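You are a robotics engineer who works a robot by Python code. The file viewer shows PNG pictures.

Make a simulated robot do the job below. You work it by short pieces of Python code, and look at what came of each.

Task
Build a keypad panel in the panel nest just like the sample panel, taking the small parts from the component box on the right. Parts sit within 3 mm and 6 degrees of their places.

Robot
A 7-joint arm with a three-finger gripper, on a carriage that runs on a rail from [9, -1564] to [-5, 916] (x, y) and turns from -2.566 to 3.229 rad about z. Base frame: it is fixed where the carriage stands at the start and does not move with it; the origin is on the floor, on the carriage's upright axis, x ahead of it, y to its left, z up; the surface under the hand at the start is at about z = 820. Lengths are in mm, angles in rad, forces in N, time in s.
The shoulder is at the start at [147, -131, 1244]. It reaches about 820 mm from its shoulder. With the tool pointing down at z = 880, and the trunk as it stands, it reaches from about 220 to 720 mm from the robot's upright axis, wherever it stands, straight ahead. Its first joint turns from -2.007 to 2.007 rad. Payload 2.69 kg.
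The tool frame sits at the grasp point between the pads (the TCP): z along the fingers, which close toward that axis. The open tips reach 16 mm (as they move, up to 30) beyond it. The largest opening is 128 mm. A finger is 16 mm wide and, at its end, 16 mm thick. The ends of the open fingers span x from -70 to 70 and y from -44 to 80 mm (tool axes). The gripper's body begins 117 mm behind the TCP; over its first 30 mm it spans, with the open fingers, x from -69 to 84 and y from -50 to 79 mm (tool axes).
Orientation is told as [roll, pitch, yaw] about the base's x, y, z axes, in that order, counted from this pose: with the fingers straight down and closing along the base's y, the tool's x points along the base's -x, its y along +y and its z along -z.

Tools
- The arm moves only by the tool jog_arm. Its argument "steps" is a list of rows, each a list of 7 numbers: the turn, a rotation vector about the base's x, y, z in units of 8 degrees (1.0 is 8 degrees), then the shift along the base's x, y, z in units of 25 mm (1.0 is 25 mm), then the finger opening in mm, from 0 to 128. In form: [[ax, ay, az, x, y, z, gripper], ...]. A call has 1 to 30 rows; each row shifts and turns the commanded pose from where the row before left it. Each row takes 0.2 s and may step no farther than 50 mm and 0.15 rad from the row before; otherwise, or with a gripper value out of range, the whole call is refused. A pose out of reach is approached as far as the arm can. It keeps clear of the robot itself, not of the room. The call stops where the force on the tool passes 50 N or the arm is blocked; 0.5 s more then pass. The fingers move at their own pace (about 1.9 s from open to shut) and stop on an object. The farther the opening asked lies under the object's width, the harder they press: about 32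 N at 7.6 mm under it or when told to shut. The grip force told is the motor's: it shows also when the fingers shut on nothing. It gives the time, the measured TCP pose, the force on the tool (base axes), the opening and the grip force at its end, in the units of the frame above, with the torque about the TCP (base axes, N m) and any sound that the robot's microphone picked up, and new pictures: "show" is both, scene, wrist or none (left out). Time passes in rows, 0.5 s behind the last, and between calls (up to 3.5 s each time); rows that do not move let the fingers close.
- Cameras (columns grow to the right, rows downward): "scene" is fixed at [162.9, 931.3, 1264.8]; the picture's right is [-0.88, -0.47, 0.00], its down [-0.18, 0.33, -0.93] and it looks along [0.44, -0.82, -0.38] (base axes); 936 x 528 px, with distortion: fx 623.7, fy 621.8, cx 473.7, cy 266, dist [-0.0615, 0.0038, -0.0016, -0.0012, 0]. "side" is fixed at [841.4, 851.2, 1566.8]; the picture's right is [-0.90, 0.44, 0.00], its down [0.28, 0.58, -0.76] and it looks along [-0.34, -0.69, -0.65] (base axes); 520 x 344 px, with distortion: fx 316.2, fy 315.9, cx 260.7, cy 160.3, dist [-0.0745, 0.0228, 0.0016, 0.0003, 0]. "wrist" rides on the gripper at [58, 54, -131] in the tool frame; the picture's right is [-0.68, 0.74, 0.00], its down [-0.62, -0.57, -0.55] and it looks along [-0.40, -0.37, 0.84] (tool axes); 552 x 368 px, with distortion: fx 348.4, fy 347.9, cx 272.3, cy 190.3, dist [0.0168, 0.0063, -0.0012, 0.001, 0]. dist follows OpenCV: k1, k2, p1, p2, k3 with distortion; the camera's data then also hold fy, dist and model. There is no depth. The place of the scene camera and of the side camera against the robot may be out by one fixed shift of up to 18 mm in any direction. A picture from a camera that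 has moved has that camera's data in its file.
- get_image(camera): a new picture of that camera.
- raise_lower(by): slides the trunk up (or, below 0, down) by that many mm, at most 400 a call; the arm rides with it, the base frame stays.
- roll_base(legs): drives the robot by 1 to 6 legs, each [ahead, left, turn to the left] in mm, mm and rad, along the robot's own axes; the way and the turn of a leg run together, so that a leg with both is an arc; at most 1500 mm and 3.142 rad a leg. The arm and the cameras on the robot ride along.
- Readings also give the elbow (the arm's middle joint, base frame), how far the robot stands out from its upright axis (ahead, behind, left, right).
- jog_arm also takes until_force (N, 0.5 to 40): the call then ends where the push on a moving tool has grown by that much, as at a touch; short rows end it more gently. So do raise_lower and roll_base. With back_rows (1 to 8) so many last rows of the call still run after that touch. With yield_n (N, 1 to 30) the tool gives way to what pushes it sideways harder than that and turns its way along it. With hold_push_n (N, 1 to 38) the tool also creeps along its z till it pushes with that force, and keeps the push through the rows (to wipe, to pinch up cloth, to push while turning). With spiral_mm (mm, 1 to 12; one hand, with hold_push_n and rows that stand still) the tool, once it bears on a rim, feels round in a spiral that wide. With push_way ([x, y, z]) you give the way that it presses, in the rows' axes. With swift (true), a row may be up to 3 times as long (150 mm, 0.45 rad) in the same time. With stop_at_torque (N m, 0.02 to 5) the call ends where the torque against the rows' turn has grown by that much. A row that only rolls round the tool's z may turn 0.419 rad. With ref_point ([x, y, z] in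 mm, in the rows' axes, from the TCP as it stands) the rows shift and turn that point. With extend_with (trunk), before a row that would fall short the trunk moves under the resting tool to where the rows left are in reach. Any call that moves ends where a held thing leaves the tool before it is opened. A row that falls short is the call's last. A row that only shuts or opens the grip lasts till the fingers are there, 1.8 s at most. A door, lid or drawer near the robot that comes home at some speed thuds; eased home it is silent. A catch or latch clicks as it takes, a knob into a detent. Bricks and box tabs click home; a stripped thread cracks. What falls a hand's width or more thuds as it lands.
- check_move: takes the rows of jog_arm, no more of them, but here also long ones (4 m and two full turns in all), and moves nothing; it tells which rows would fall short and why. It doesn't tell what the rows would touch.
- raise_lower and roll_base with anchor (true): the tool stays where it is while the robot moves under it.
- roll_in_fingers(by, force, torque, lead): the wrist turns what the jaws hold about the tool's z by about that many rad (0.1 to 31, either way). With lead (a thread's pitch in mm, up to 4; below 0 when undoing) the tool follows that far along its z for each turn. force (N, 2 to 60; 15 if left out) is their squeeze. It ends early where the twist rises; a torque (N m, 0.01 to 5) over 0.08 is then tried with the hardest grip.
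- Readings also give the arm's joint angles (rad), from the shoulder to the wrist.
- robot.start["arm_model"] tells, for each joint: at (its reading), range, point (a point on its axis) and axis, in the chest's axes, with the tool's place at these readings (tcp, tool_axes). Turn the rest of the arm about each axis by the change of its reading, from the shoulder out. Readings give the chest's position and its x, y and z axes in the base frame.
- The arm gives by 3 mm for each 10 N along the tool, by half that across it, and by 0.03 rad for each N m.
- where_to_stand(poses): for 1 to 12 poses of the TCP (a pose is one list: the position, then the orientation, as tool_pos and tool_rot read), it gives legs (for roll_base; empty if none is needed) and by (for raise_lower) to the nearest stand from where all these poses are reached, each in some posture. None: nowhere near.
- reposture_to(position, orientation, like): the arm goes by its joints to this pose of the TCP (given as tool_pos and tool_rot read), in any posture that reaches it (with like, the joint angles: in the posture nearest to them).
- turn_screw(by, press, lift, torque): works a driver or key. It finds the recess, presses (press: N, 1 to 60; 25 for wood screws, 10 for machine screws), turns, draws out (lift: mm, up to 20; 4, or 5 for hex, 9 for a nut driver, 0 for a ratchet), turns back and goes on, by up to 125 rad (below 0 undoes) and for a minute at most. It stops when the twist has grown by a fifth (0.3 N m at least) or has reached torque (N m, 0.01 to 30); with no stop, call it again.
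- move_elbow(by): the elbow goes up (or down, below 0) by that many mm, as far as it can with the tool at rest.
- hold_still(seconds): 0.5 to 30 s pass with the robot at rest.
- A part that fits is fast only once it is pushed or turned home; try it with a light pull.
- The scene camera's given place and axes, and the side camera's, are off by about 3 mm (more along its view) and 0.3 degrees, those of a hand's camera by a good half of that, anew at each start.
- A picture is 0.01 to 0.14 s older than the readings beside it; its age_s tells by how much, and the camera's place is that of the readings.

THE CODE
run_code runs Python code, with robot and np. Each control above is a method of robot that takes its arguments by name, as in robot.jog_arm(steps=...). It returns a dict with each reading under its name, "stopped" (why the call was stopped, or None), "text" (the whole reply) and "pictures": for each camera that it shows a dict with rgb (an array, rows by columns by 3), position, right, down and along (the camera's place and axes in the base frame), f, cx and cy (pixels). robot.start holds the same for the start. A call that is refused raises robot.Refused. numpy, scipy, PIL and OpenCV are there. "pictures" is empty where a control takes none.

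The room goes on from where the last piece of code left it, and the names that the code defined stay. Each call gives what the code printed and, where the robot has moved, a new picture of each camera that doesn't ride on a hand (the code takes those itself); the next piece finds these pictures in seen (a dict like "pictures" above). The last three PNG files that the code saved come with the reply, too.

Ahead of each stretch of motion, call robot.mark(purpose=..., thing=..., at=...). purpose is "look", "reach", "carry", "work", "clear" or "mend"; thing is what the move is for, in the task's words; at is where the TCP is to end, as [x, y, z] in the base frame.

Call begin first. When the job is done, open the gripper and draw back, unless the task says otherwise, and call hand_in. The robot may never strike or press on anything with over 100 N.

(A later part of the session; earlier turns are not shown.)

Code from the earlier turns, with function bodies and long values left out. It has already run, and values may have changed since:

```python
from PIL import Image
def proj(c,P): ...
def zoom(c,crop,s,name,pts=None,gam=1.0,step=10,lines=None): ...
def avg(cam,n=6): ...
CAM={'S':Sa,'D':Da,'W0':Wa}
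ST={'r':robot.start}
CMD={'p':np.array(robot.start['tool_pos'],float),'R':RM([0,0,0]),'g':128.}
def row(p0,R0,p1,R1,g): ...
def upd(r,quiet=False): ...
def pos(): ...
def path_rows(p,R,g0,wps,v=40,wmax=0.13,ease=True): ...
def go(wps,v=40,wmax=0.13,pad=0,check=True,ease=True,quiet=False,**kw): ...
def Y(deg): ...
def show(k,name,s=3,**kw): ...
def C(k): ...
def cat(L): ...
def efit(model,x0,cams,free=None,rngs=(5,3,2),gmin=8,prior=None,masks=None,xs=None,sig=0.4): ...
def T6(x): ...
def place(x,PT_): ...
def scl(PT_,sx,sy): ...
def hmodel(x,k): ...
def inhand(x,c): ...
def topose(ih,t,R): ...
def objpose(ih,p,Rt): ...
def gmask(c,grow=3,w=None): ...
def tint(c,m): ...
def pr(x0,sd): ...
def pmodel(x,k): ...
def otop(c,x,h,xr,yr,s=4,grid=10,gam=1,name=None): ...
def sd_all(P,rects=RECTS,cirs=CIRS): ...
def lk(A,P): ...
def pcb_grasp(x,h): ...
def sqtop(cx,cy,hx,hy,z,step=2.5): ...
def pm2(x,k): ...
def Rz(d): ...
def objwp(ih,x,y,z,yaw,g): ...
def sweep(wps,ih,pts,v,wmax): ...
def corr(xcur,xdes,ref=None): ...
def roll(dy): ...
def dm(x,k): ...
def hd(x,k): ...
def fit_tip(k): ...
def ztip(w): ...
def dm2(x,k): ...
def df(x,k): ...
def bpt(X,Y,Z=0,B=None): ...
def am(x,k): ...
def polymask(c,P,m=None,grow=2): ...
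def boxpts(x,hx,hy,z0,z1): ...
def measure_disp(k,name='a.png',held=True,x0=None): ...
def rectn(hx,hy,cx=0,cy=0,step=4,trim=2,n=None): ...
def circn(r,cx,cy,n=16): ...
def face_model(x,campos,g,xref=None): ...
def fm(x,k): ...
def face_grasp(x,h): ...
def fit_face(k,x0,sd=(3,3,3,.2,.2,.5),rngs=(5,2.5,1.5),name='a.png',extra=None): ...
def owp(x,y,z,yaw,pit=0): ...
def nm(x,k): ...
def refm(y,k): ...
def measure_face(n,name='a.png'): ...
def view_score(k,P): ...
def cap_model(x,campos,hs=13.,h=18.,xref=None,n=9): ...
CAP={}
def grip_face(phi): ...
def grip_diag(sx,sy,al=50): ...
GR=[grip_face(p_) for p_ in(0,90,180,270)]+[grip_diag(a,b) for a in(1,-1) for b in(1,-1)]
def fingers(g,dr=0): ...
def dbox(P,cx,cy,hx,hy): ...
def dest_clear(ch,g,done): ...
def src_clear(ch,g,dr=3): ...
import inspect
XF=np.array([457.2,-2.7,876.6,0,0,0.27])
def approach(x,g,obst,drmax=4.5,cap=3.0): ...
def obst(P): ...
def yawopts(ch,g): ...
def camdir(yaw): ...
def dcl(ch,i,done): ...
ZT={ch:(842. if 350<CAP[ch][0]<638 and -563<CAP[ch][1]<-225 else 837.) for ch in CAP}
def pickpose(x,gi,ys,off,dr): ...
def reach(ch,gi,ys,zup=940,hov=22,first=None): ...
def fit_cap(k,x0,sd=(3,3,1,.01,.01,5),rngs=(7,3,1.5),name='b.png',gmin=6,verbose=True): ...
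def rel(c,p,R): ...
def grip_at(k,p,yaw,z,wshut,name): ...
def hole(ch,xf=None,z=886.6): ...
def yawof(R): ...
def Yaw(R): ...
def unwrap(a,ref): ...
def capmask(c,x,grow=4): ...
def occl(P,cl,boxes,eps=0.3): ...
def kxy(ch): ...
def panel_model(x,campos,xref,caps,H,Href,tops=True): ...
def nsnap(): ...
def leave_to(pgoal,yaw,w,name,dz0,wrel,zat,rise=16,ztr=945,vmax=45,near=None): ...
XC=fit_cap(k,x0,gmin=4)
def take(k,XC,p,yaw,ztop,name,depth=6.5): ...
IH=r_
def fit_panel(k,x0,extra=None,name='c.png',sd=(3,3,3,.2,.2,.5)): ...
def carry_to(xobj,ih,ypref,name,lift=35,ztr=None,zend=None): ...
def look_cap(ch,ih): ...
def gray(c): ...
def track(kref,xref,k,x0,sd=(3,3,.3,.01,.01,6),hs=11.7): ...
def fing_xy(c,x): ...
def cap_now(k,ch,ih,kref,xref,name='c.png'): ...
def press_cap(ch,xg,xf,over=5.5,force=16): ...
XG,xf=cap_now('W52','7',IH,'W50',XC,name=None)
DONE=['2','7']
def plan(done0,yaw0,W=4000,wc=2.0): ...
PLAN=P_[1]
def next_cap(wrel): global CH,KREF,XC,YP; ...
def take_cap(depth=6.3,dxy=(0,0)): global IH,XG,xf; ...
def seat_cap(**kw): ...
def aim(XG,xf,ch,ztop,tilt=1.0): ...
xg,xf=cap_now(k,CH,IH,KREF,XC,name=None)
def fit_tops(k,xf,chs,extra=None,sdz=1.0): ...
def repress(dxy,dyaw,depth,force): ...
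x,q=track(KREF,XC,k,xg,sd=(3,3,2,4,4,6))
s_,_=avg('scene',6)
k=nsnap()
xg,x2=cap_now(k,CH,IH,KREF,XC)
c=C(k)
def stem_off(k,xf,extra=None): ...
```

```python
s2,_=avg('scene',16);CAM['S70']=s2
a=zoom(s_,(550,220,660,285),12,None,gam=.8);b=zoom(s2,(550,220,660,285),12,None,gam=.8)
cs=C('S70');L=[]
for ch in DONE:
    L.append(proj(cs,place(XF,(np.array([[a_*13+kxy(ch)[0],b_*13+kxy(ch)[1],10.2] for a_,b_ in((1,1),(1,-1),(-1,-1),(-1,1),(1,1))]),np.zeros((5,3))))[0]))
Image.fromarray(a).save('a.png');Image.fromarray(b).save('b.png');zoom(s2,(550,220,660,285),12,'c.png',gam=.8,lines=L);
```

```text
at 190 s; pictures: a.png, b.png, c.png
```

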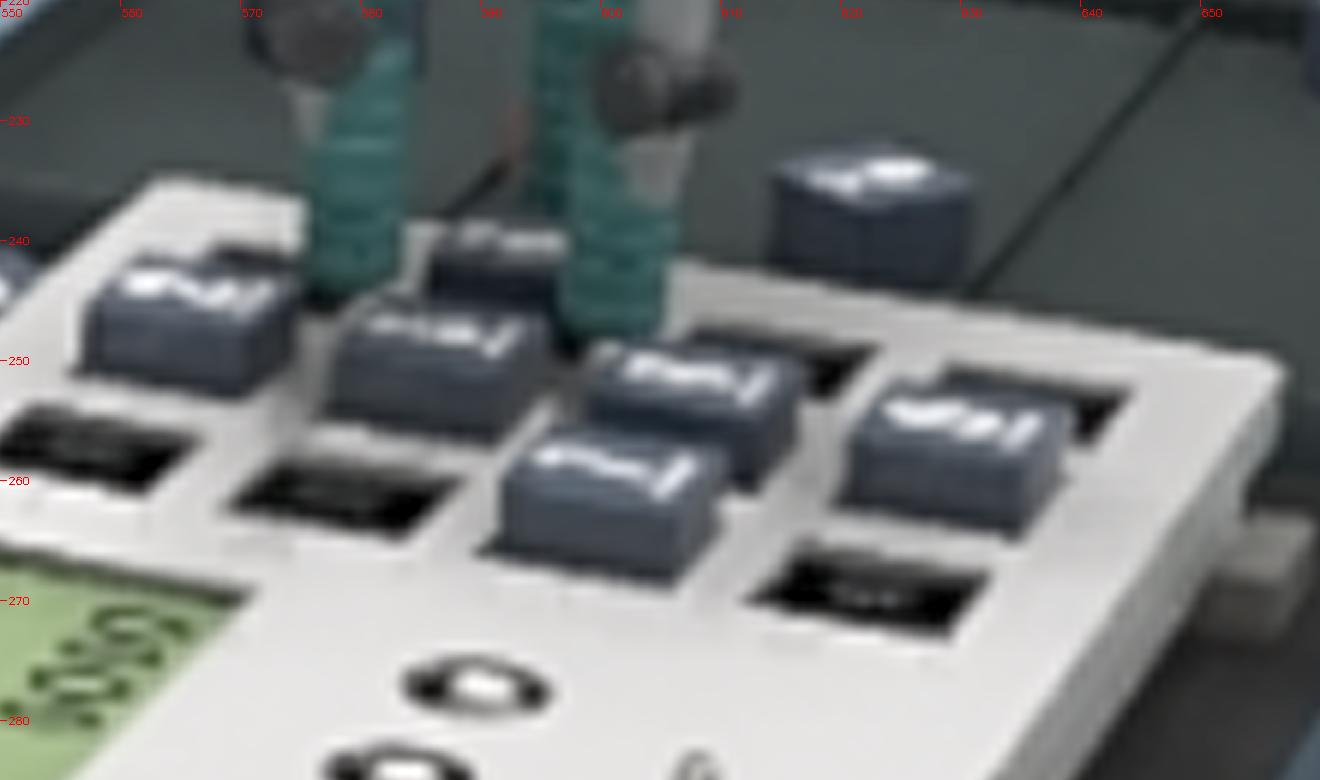

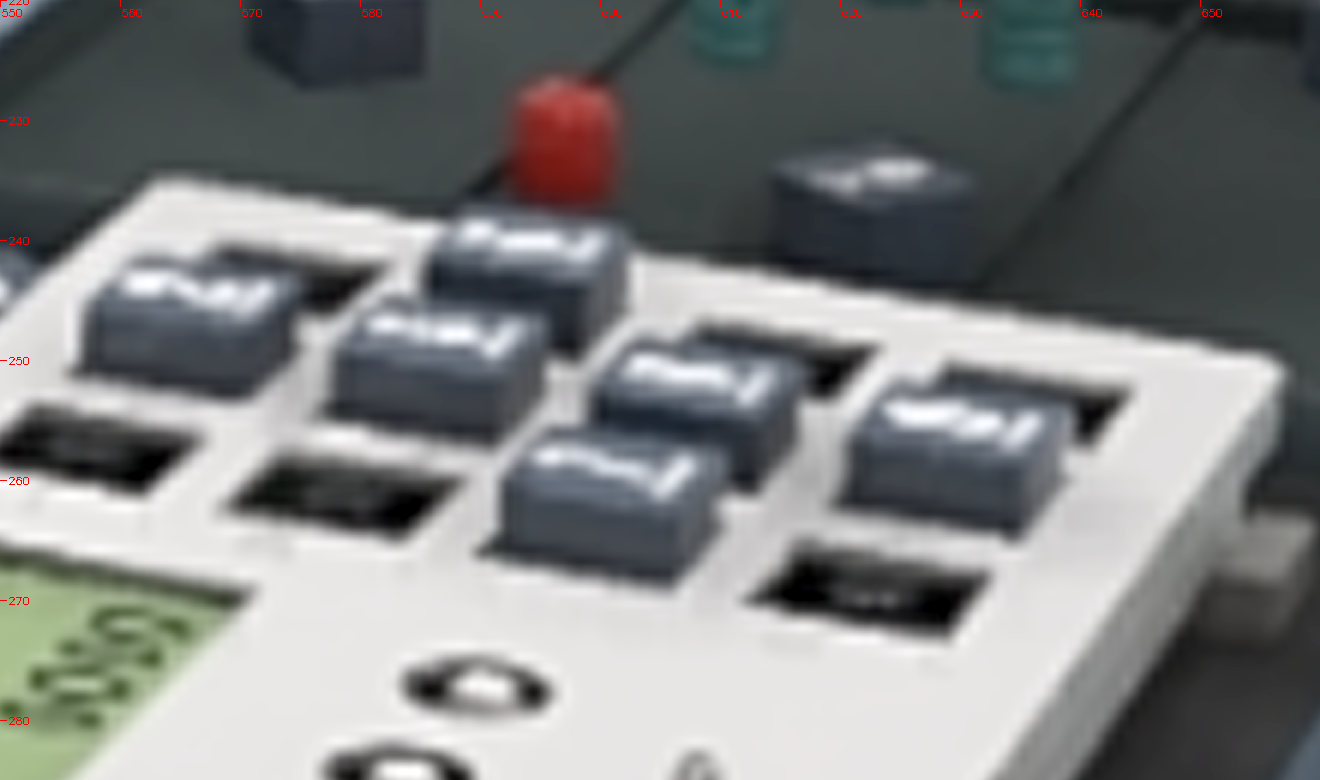

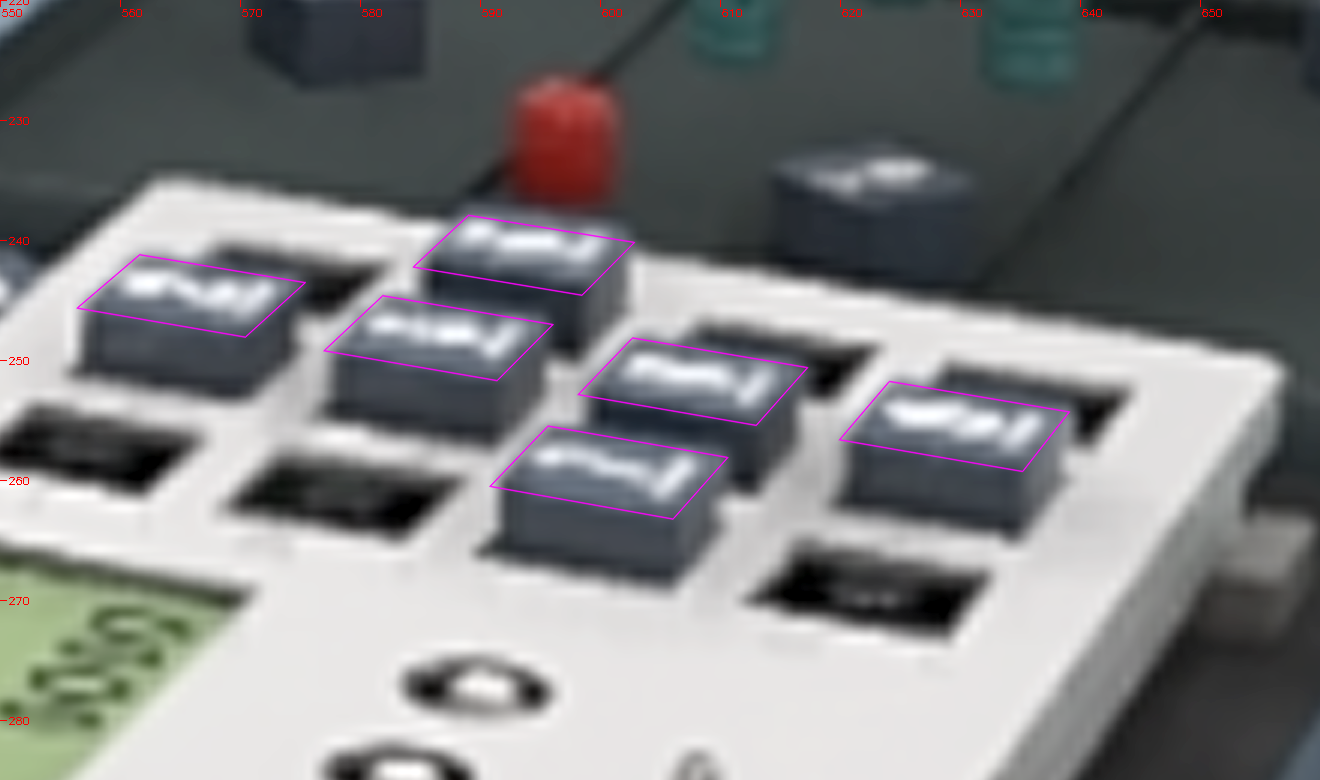

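```python
def take_cap(depth=6.3,dxy=(0,0),dyaw=0,tol=0.8):
    global IH,XG,xf
    cu=ST['cur'];p,yaw,w=pickpose(XC,cu['gi'],cu['ys'],cu['off'],cu['dr']);name='keycap '+CH;p=p+dxy;yaw+=dyaw;z=XC[2]-depth+30.2
    c=C(KREF);pt,Rt=rel(c,[p[0],p[1],z],Y(yaw))
    robot.mark(purpose='reach',thing=name,at=[float(p[0]),float(p[1]),float(z)])
    r=go([(pt+[0,0,(CMD['p'][2]-pt[2])*0.6],Rt,None),(pt,Rt,None)],v=12,until_force=8,quiet=True);assert not r['stopped'],r['text']
    k1=nsnap();c=C(k1);x0=XC.copy();x0[:3]+=c['P']-[p[0],p[1],z];x1,q=track(KREF,XC,k1,x0,sd=(3,3,1.5,.01,.01,3))
    p2,yaw2,_=pickpose(x1,cu['gi'],cu['ys'],cu['off'],cu['dr']);e=np.r_[p2+dxy,x1[2]-depth+30.2]-c['P'];print('before closing: off by',e,'yaw %.1f'%(yaw2+dyaw-unwrap(Yaw(c['R']),yaw2)),'match %.3f'%q)
    rows=[]
    if q>0.9 and(np.hypot(*e[:2])>tol or abs(e[2])>1.8):
        rows=[[0,0,0,*(e/25),CMD['g']],[0,0,0,0,0,0,CMD['g']]];CMD['p']=CMD['p']+e
    r=upd(robot.jog_arm(steps=rows+[[0,0,0,0,0,0,20]]*2));CMD['g']=20
    assert not r['stopped'] and 28<r['width']<36,'grip?'
    ST['held']=name;k2=nsnap();c=C(k2)
    x0=XC.copy();x0[:2]=c['P'][:2]-Rz(XC[5])[:2,:2]@GR[cu['gi']]['c'];x0[2]=c['P'][2]-30.2+depth;x0[3:5]=0
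    xg,q=track(KREF,XC,k2,x0,sd=(3,3,1.2,.01,.01,8));IH=inhand(xg,c);print('in hand',IH[0],'match %.3f'%q,'turned %.1f'%(xg[5]-XC[5]),'gaps',dbox(fing_xy(c,xg),0,0,13,13)-8)
    assert q>0.9
    PLAN.pop(0)
    carry_to(hole(CH,z=900),IH,YP,name)
    k=nsnap();c=C(k);XG,xf=cap_now(k,CH,IH,KREF,XC);ST['off']=CMD['p']-(c['P']-(xf[:3]-XF[:3]));print('off',ST['off'],'seated caps',stem_off(k,xf,capmask(c,XG)))
take_cap(depth=6.5)
```

```text
before closing: off by [1.19 0.82 0.1 ] yaw 0.1 match 0.998
t 193.8 pos [473.8, -293.6, 866.3] rpy [  0.23  -0.11 -47.56] F [0.1, 0.4, 0.0] T [0.0, 0.04, 0.0] w 31.0 gf 31.8 stop None
   > mean force: [0.13, 0.22, -0.14]
   > joints allow a turn about the tool's z of: [2.094, -4.014]
in hand [ 2.52  1.82 23.86] match 0.989 turned 2.3 gaps [-0.64  0.21 -0.34]
t 198.0 pos [439.3, -99.0, 923.3] rpy [ 0.23  0.17 75.69] F [0.0, -0.4, -0.1] T [0.0, 0.0, 0.02] w 31.0 gf 31.7 stop None
   > joints allow a turn about the tool's z of: [3.84, -2.269]
    err [-2.01 -1.58 -0.36] [-0.11  0.26  0.01] q [0.721, -1.583, 0.712, 1.66, -0.234, 0.899, -0.696] chest z 1152.1
face [457.13  -2.7  876.3    0.1   -0.22   0.37] [0.03 0.07 0.09 0.04 0.07 0.04] 0.18 207
in hand [ 2.47  1.79 23.92] match 0.987 foot-hole [-2.2  -0.23] top over face 23.7 tilt/yaw [-0.37  0.35  0.29]
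finger gaps [-0.65  0.15 -0.24] finger room [('5', 2.4), ('8', 2.3), ('6', 0.2)]
off [ 2.18  0.95 -0.5 ] seated caps (array([ 0.  , -0.44, -0.08, 10.36]), array([0.13, 0.09, 0.08, 0.13]), 60)
at 198 s; pictures: scene, side, c.png
```

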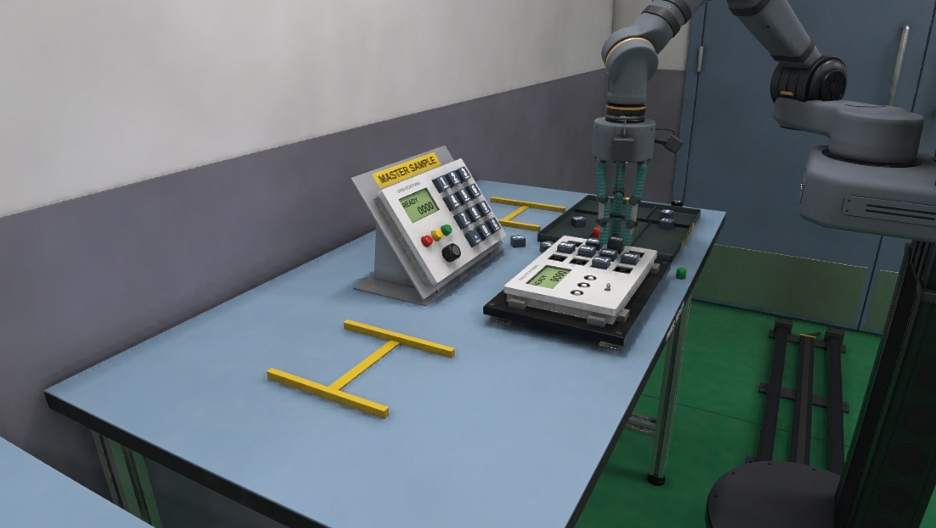

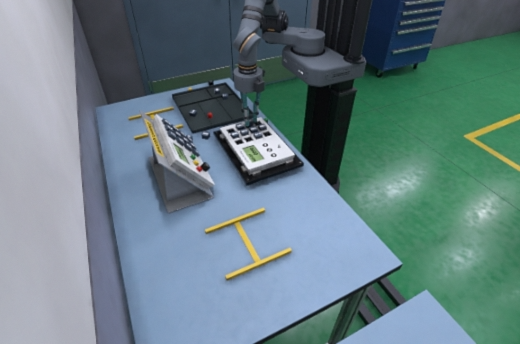

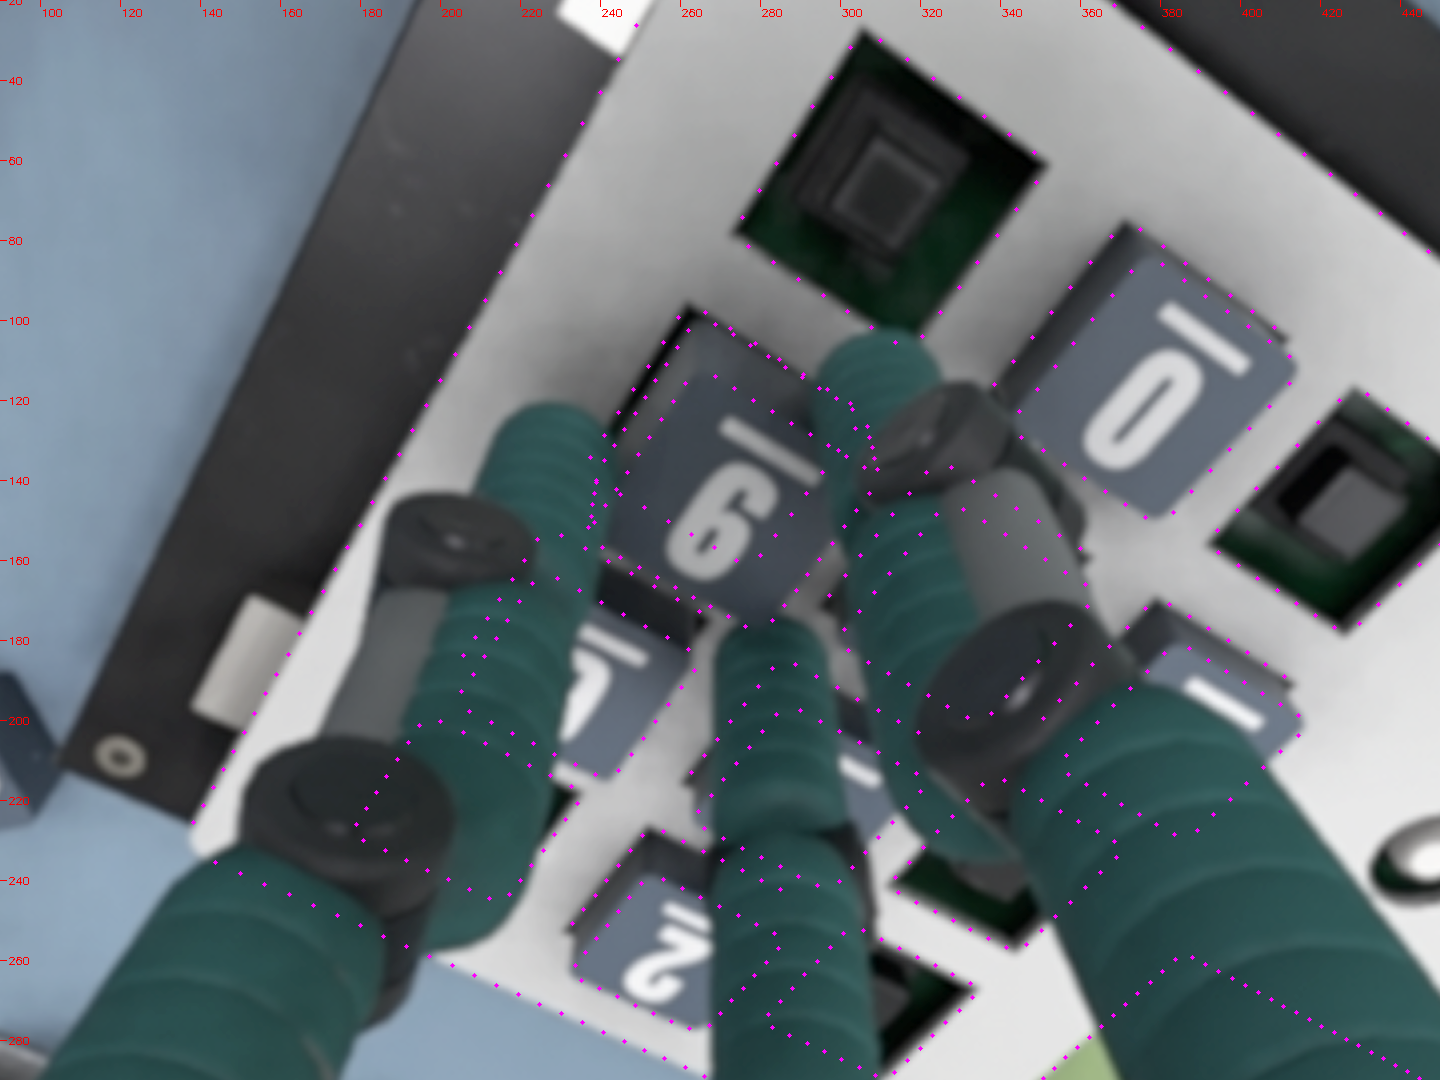

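```python
ST['bias']=(-0.3,-0.4,0.6)
ok=seat_cap(force=20,over=6);print(ok)
```

```text
t 199.9 pos [443.0, -97.6, 915.8] rpy [ 0.06 -0.11 76.09] F [-2.9, -0.2, -0.7] T [0.06, 0.14, -0.02] w 31.4 gf 31.6 stop stopped in row 7: the force on the tool changed by as much as was asked; the commanded pose now lies on the row's line, as far along as the tool got
   > joints allow a turn about the tool's z of: [3.84, -2.269]
   > stopped in row 7: the force on the tool changed by as much as was asked; the commanded pose now lies on the row's line, as far along as the tool got
face [458.35  -2.48 876.1    0.1   -0.16   0.35] [0.03 0.07 0.08 0.04 0.06 0.03] 0.17 209
in hand [ 2.07  1.76 23.91] match 0.985 foot-hole [0.92 0.46] top over face 15.9 tilt/yaw [-0.15  0.08  1.38]
finger gaps [-0.42  0.02  0.43] finger room [('5', 2.6), ('8', 2.8), ('6', -0.3)]
False
at 200 s; pictures: scene, side, c.png
```

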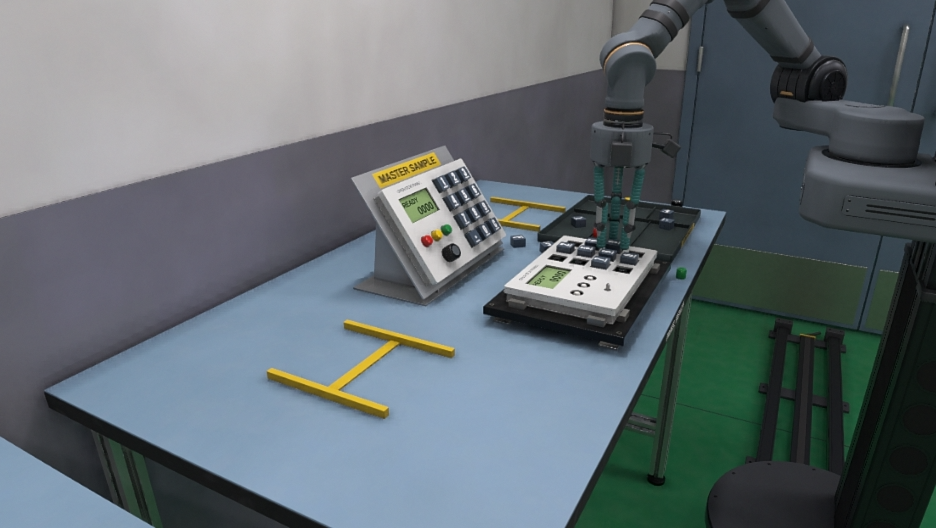

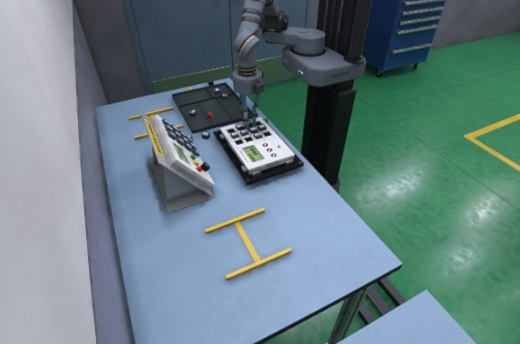

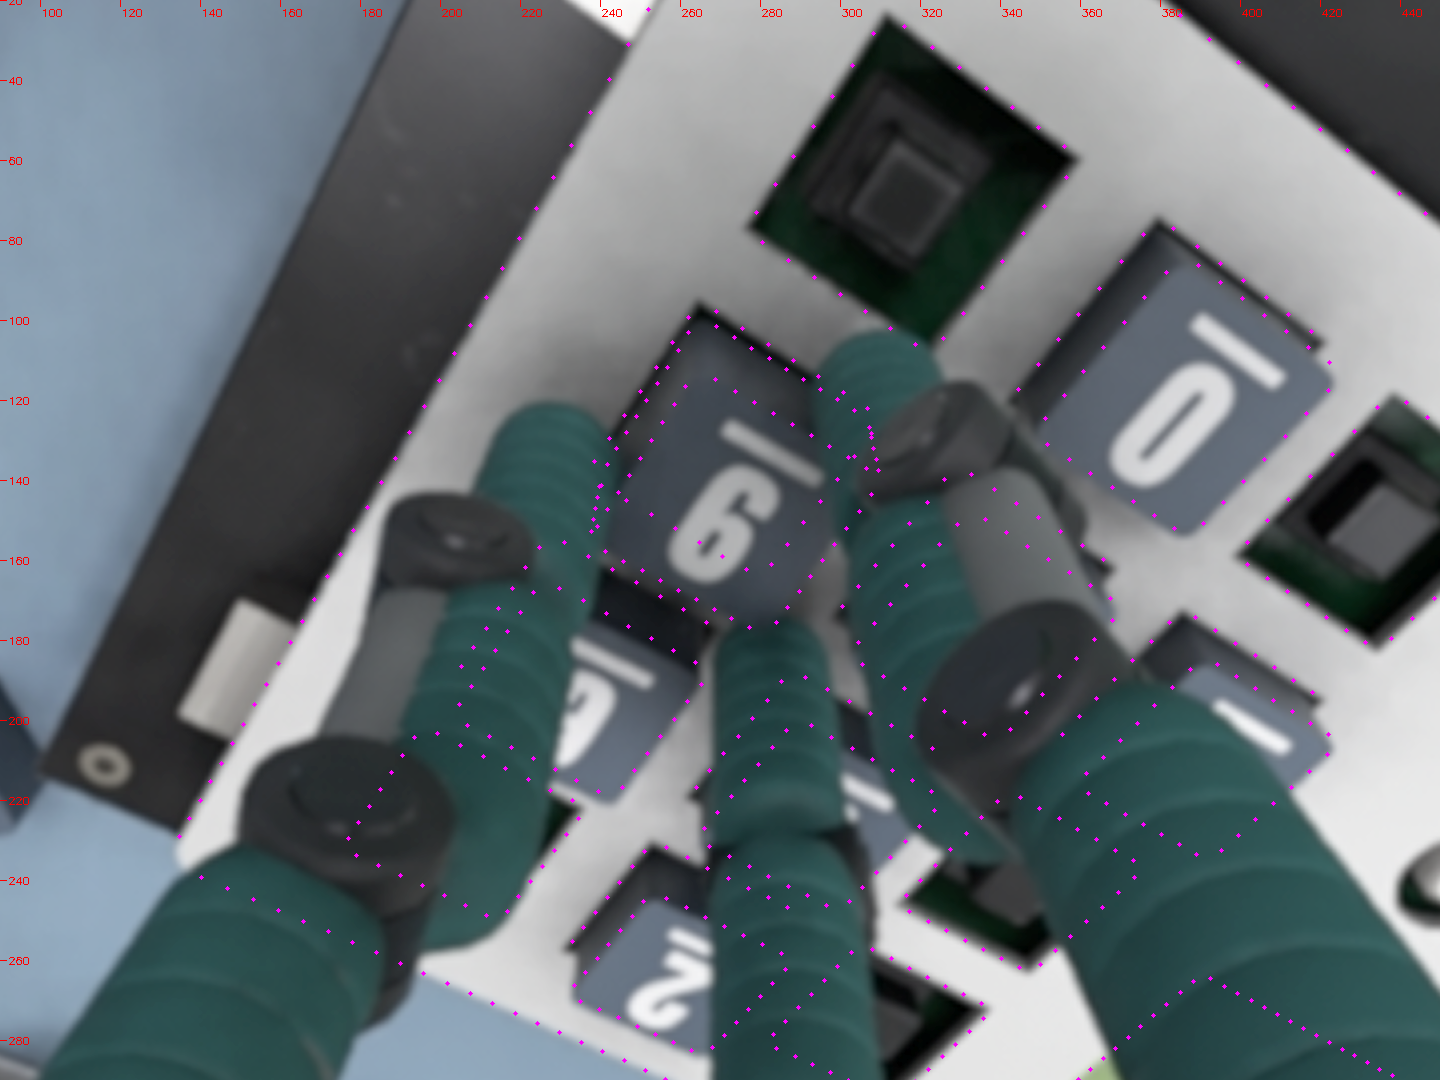

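```python
r=repress((-1.45,-0.7),-0.6,12.5,22)
k=nsnap();xg,x2=cap_now(k,CH,IH,KREF,XC)
```

```text
t 201.5 pos [442.7, -99.1, 910.1] rpy [ 0.17 -0.57 75.63] F [0.8, -1.0, 17.2] T [0.11, 0.11, 0.04] w 31.3 gf 31.9 stop None
   > joints allow a turn about the tool's z of: [3.84, -2.269]
   > heard: snap
face [457.15  -2.24 875.84   0.07  -0.18   0.36] [0.03 0.06 0.07 0.04 0.06 0.03] 0.12 201
in hand [ 2.1   1.65 23.94] match 0.983 foot-hole [ 0.51 -0.11] top over face 10.9 tilt/yaw [0.33 0.04 0.89]
finger gaps [-0.37 -0.07  0.33] finger room [('5', 2.7), ('8', 2.8), ('6', -0.2)]
at 202 s; pictures: scene, side, c.png
```

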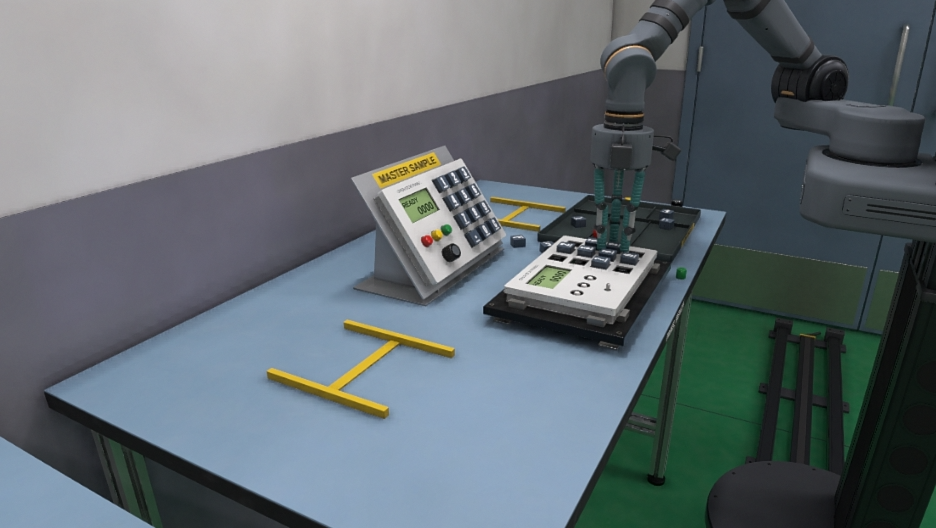

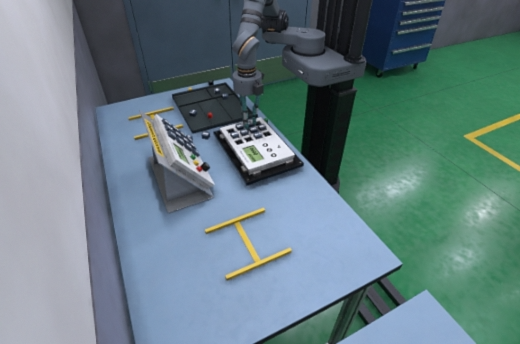

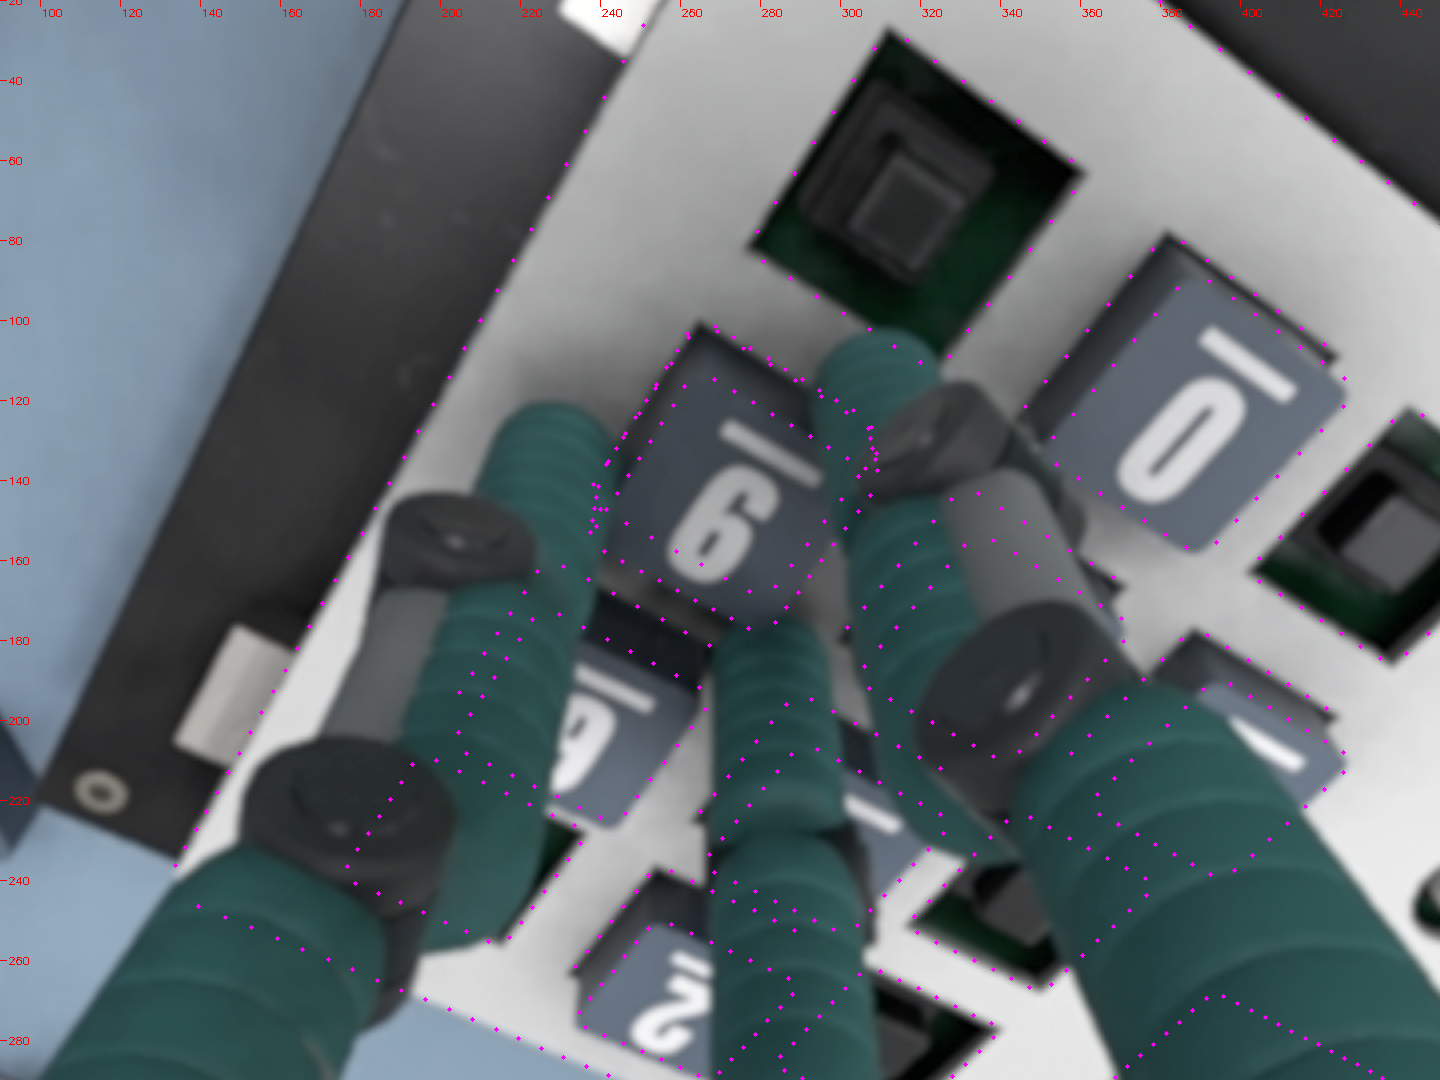

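```python
DONE.append('9');c=C(k);F0=ST['r']['force'][2]
ST['off']=CMD['p']+[0,0,F0/2.25]-(c['P']-(x2[:3]-XF[:3]));print(ST['off'])
def let_go(wrel,keep=2.5,shift=(0,0)):
    p0=CMD['p']+[0,0,max(ST['r']['force'][2]-keep,0)/2.25];g0=CMD['g']
    robot.mark(purpose='clear',thing=ST['held'],at=(pos()+[0,0,16]).tolist())
    rows=[row(CMD['p'],CMD['R'],p0,CMD['R'],g0),[0,0,0,0,0,0,g0],[0,0,0,0,0,0,wrel],[0,0,0,shift[0]/25,shift[1]/25,1/25,wrel]]
    r=upd(robot.jog_arm(steps=rows));CMD['p']=p0+[shift[0],shift[1],1];CMD['g']=wrel
    assert r['width']>wrel-1.5 and not r['stopped'],'not open'
    return r
let_go(35,shift=(-0.3,0.2))
h=hole('6');pt=np.r_[h[:2],888.4+ztip(6)]+ST['off'];p0=CMD['p'].copy()
robot.mark(purpose='mend',thing='keycap 6',at=(pt-ST['off']-[0,0,1.6]).tolist())
r=go([(p0+[0,0,13],None,None),(np.r_[(p0[:2]+pt[:2])/2,p0[2]+17],None,6),(pt+[0,0,7],None,6),(pt+[0,0,3],None,6)],v=14)
assert r['width']<9
r=go([(pt-[0,0,9.5],None,6)],v=2.5,ease=False,until_force=22);print(r['text'][-200:])
k=nsnap();c=C(k);x3=fit_panel(k,XF);print('tips over face',c['P'][2]-ztip(c['w'])-x3[2])
```

```text
[ 0.16  0.57 -0.73]
t 202.7 pos [442.7, -99.1, 910.0] rpy [-0.11 -0.23 75.46] F [-0.1, 0.6, 0.1] T [-0.02, -0.03, -0.03] w 34.8 gf 0.0 stop None
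   > joints allow a turn about the tool's z of: [3.84, -2.269]
t 204.3 pos [476.3, -102.0, 917.4] rpy [-0.11 -0.11 75.57] F [-0.6, 0.0, -0.9] T [0.0, 0.01, 0.0] w 5.7 gf 0.0 stop None
   > joints allow a turn about the tool's z of: [3.84, -2.094]
    err [-0.52 -2.56 -0.91] [-0.29  0.2   0.18] q [0.667, -1.457, 0.761, 1.585, -0.246, 0.929, -0.773] chest z 1152.5
t 205.5 pos [476.7, -102.1, 913.1] rpy [-0.29 -0.17 75.46] F [-2.6, -2.4, 19.7] T [-0.09, 0.07, 0.01] w 5.7 gf 0.2 stop None
   > joints allow a turn about the tool's z of: [3.84, -2.094]
   > heard: snap
    err [-0.12 -2.66  7.29] [-0.28  0.02  0.07] q [0.668, -1.457, 0.773, 1.583, -0.243, 0.911, -0.768] chest z 1152.3
-0.5, -300.9, -0.004]
stands out: [536.0, 218.0, 1426.0, 1475.0]
chest position: [-0.3, -301.4, 1152.3]
chest axes: [[1.0, 0.0003, 0.0017], [-0.0003, 1.0, 0.0009], [-0.0017, -0.0009, 1.0]]
heard: snap
face [457.54  -3.06 875.31   0.04  -0.1    0.37] [0.03 0.06 0.08 0.04 0.08 0.02] 0.14 239
tips over face 11.352631779166586
at 206 s; pictures: scene, side, c.png
```

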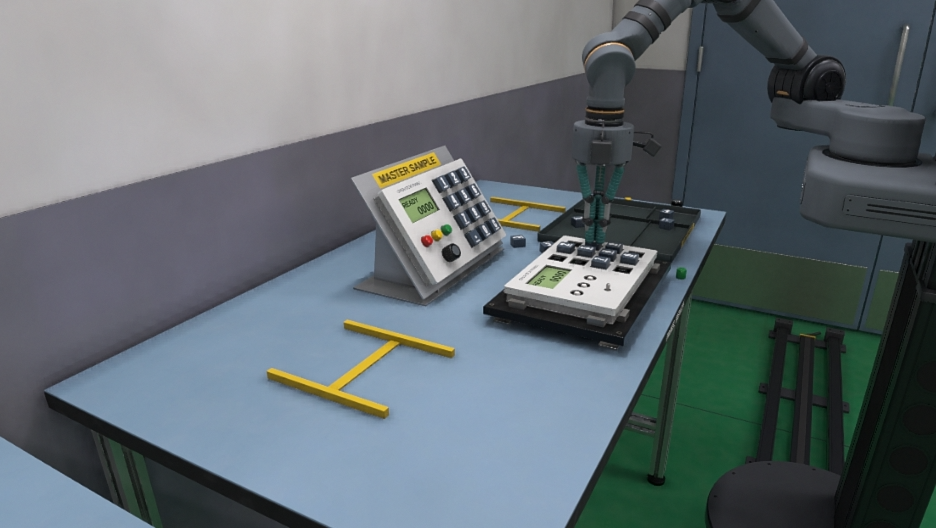

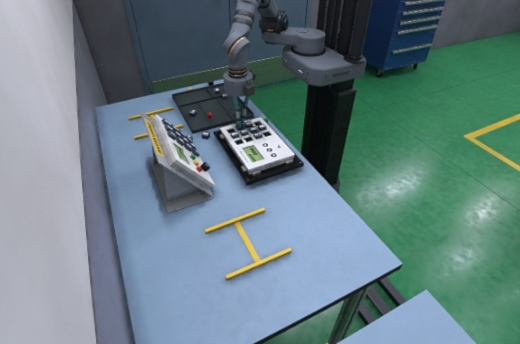

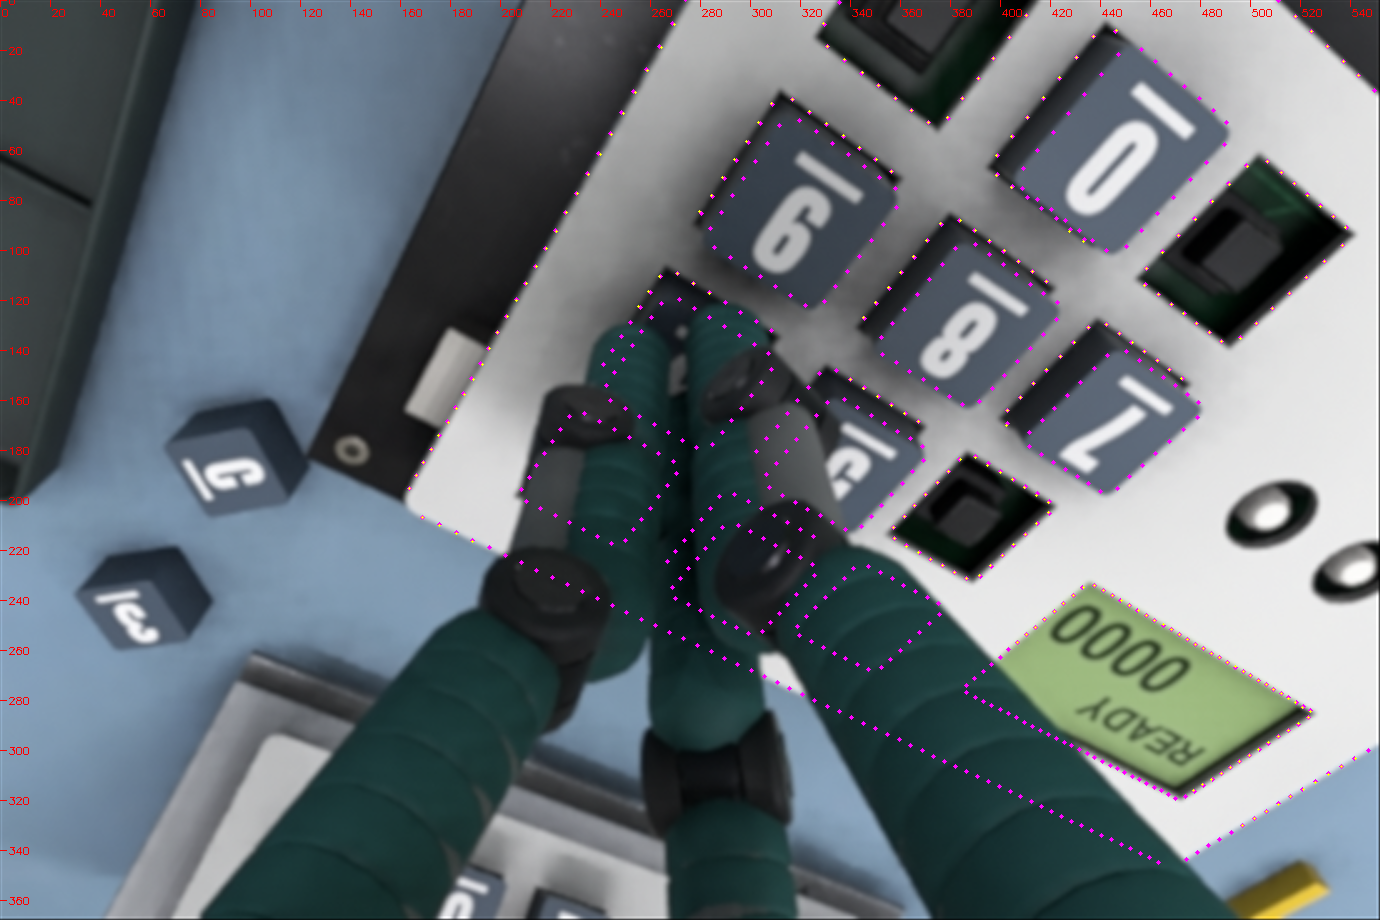

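```python
ST['off']=np.array([0.7,0.9,-0.5])
def travel(pg,yaw,w,name,zat,rise,ztr=945,vmax=45):
    p0=CMD['p'].copy();y0=ST['yaw']=unwrap(Yaw(CMD['R']),ST['yaw']);pg=np.array(pg,float);d=pg[:2]-p0[:2];L=np.linalg.norm(d);u=d/L
    robot.mark(purpose='reach',thing=name,at=[float(pg[0]),float(pg[1]),float(zat)])
    wps=[(p0+[0,0,rise],None,None),(np.r_[p0[:2]+u*min(30,L*.2),ztr],Y(y0+(yaw-y0)*.1),w),(np.r_[pg[:2]-u*min(35,L*.2),ztr-(12 if L>200 else 0)],Y(y0+(yaw-y0)*.93),w),(pg,Y(yaw),w)]
    r=go(wps,v=vmax,wmax=0.145);ST['yaw']=yaw;return r
def next_cap(wrel,shift=(0,0),rise=17):
    global XC,KREF,CH,YP
    if wrel is not None:
        r=let_go(wrel,shift=shift)
        if 'heard' in r['text']: print('!!! sound at release');return False
    CH,gi,ys,YP,_,_=PLAN[0]
    p,yaw,w,zh=reach(CH,gi,ys)
    travel(np.r_[p,zh]+ST['off'],yaw,w,'keycap '+CH,zh-28.5,rise)
    KREF=nsnap();show(KREF,'a.png',2.2);x0=CAP[CH].copy();x0[2]=ZT[CH];XC=fit_cap(KREF,x0,gmin=4,sd=(3,3,.8,.01,.01,5));print('moved',XC-x0)
def carry_to(xobj,ih,ypref,name,lift=35,ztr=None,zend=None):
    t,R=T6(xobj);pt,Rt=topose(ih,t,R);yp=unwrap(Yaw(Rt),ypref);pt=pt+ST['off']
    p0=CMD['p'].copy();y0=ST['yaw']=unwrap(Yaw(CMD['R']),ST['yaw']);d=pt[:2]-p0[:2];L=np.linalg.norm(d);u=d/L
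    ztr=ztr or 941;f1=min(45,L*.25)/L
    robot.mark(purpose='carry',thing=name,at=[float(pt[0]),float(pt[1]),float(zend or pt[2]-11)])
    wps=[(p0+[0,0,lift],None,None),(np.r_[p0[:2]+d*f1,ztr-4],Y(y0+(yp-y0)*max(f1,.15)),None),(np.r_[pt[:2]-u*5,ztr],Y(yp),None),(pt+[0,0,11],Y(yp),None)]
    rows,p,R,g=path_rows(CMD['p'],CMD['R'],CMD['g'],wps,45,0.147,True)
    rows+=[[0,0,0,0,0,-dz/25,g] for dz in(5.5,3.5,2)];assert len(rows)<=30,len(rows)
    t=robot.check_move(steps=rows)['text'];assert 'every row is in reach' in t,t
    r=upd(robot.jog_arm(steps=rows));assert not r['stopped'];CMD['p'],CMD['R']=pt,R;ST['yaw']=yp;print('    err',pos()-pt,'q',r['joint angles']);return r
exec(inspect.getsource(take_cap).replace("hole(CH,z=900)","hole(CH,z=897.6)+[0,-0.5,0,0,0,0]"))
next_cap(None,rise=22)
```

```text
t 208.3 pos [428.0, -498.6, 893.5] rpy [ 0.34  0.34 37.87] F [0.0, 0.3, -0.1] T [-0.02, 0.0, -0.01] w 40.0 gf 0.0 stop None
   > joints allow a turn about the tool's z of: [3.84, -1.92]
    err [-0.21  0.68 -0.2 ] [0.06 0.48 0.18] q [1.421, -1.29, 0.653, 1.97, -0.157, 0.613, -0.949] chest z 1151.6
cap [ 429.35 -502.24  842.38    0.     -0.    -99.92] sd [0.2  0.06 0.48 0.01 0.01 0.33] med 0.08 n 55
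moved [ 0.63  0.35  0.38  0.   -0.    0.05]
at 208 s; pictures: scene, side, a.png, b.png
```

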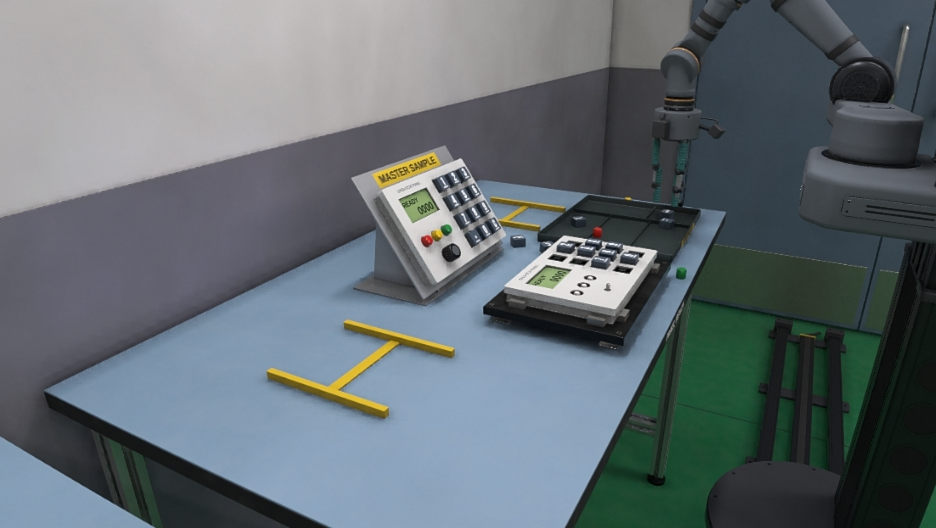

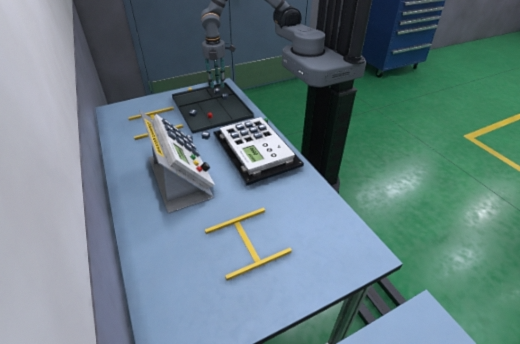

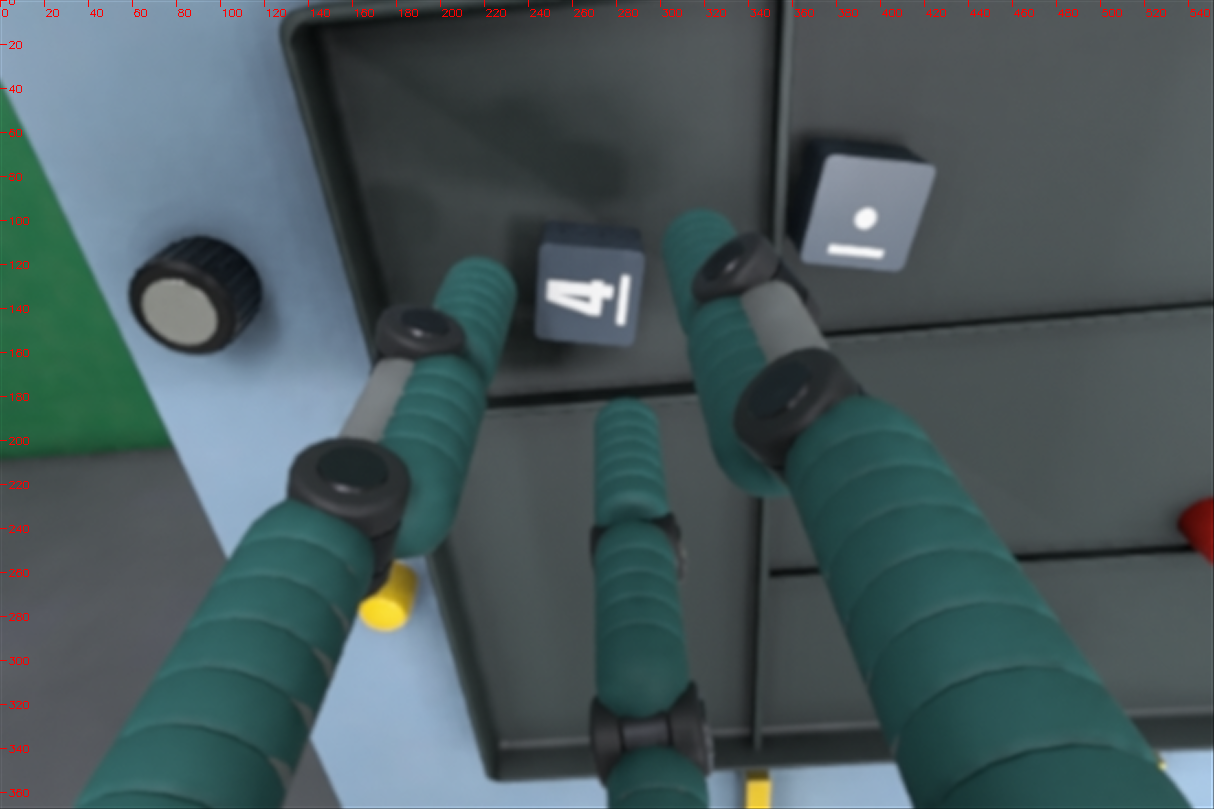

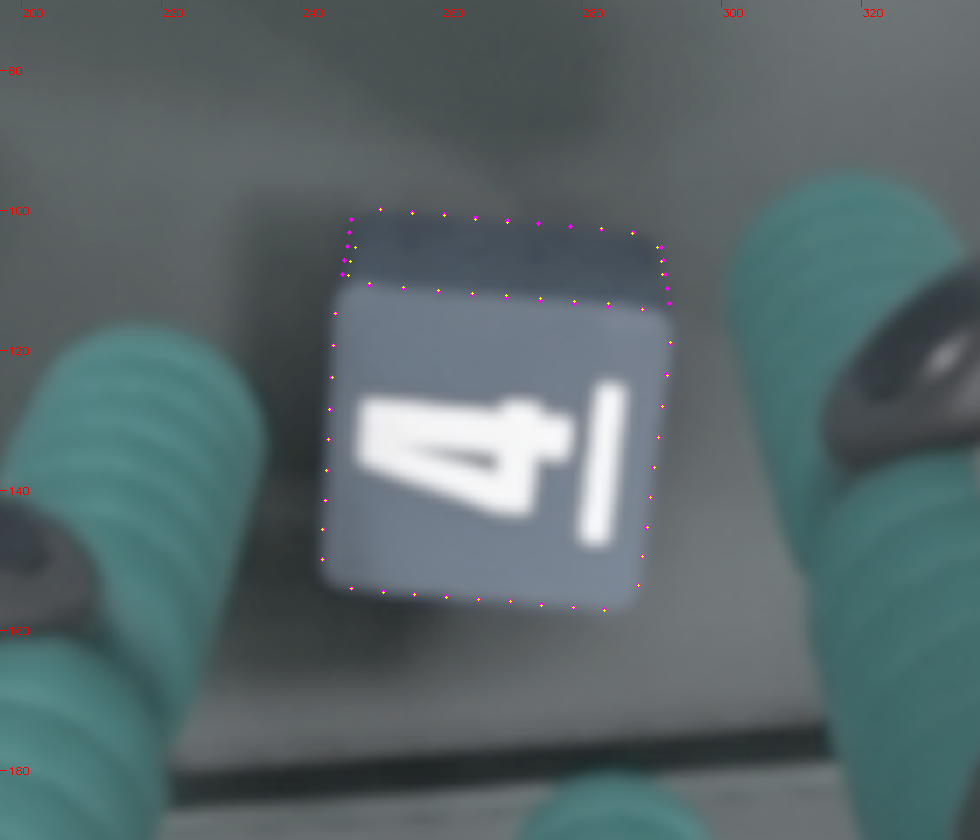

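```python
take_cap(depth=6.5,dyaw=1.0)
```

```text
before closing: off by [-1.55  0.87 -1.39] yaw 0.1 match 0.997
t 211.5 pos [428.0, -499.8, 865.2] rpy [-0.17 -0.06 38.73] F [0.4, 0.4, 0.3] T [0.0, -0.04, 0.0] w 31.2 gf 32.2 stop None
   > mean force: [-0.19, 0.17, 0.0]
   > joints allow a turn about the tool's z of: [3.84, -1.92]
in hand [ 0.58 -2.79 24.27] match 0.995 turned 0.8 gaps [ 0.03 -0.22 -0.23]
t 215.6 pos [477.3, -22.6, 921.9] rpy [  0.17   0.57 138.25] F [0.0, -0.8, -0.5] T [0.02, 0.0, 0.03] w 30.3 gf 31.9 stop None
   > joints allow a turn about the tool's z of: [4.887, -1.222]
    err [ 2.64 -1.26  0.54] q [0.44, -1.342, 0.836, 1.412, -0.293, 1.051, -1.785]
face [458.34  -2.94 876.71   0.09   0.02   0.31] [0.04 0.04 0.06 0.03 0.06 0.03] 0.15 227
in hand [ 0.47 -2.74 24.52] match 0.968 foot-hole [ 1.53 -0.99] top over face 20.1 tilt/yaw [-0.69 -0.18 -0.27]
finger gaps [-0.45 -0.74 -0.51] finger room [('7', 1.5), ('5', 1.2), ('8', 2.9)]
off [-0.85  0.97  0.1 ] seated caps (array([ 0.01, -0.22,  0.22, 10.39]), array([0.05, 0.03, 0.03, 0.1 ]), 142)
at 216 s; pictures: scene, side, c.png
```

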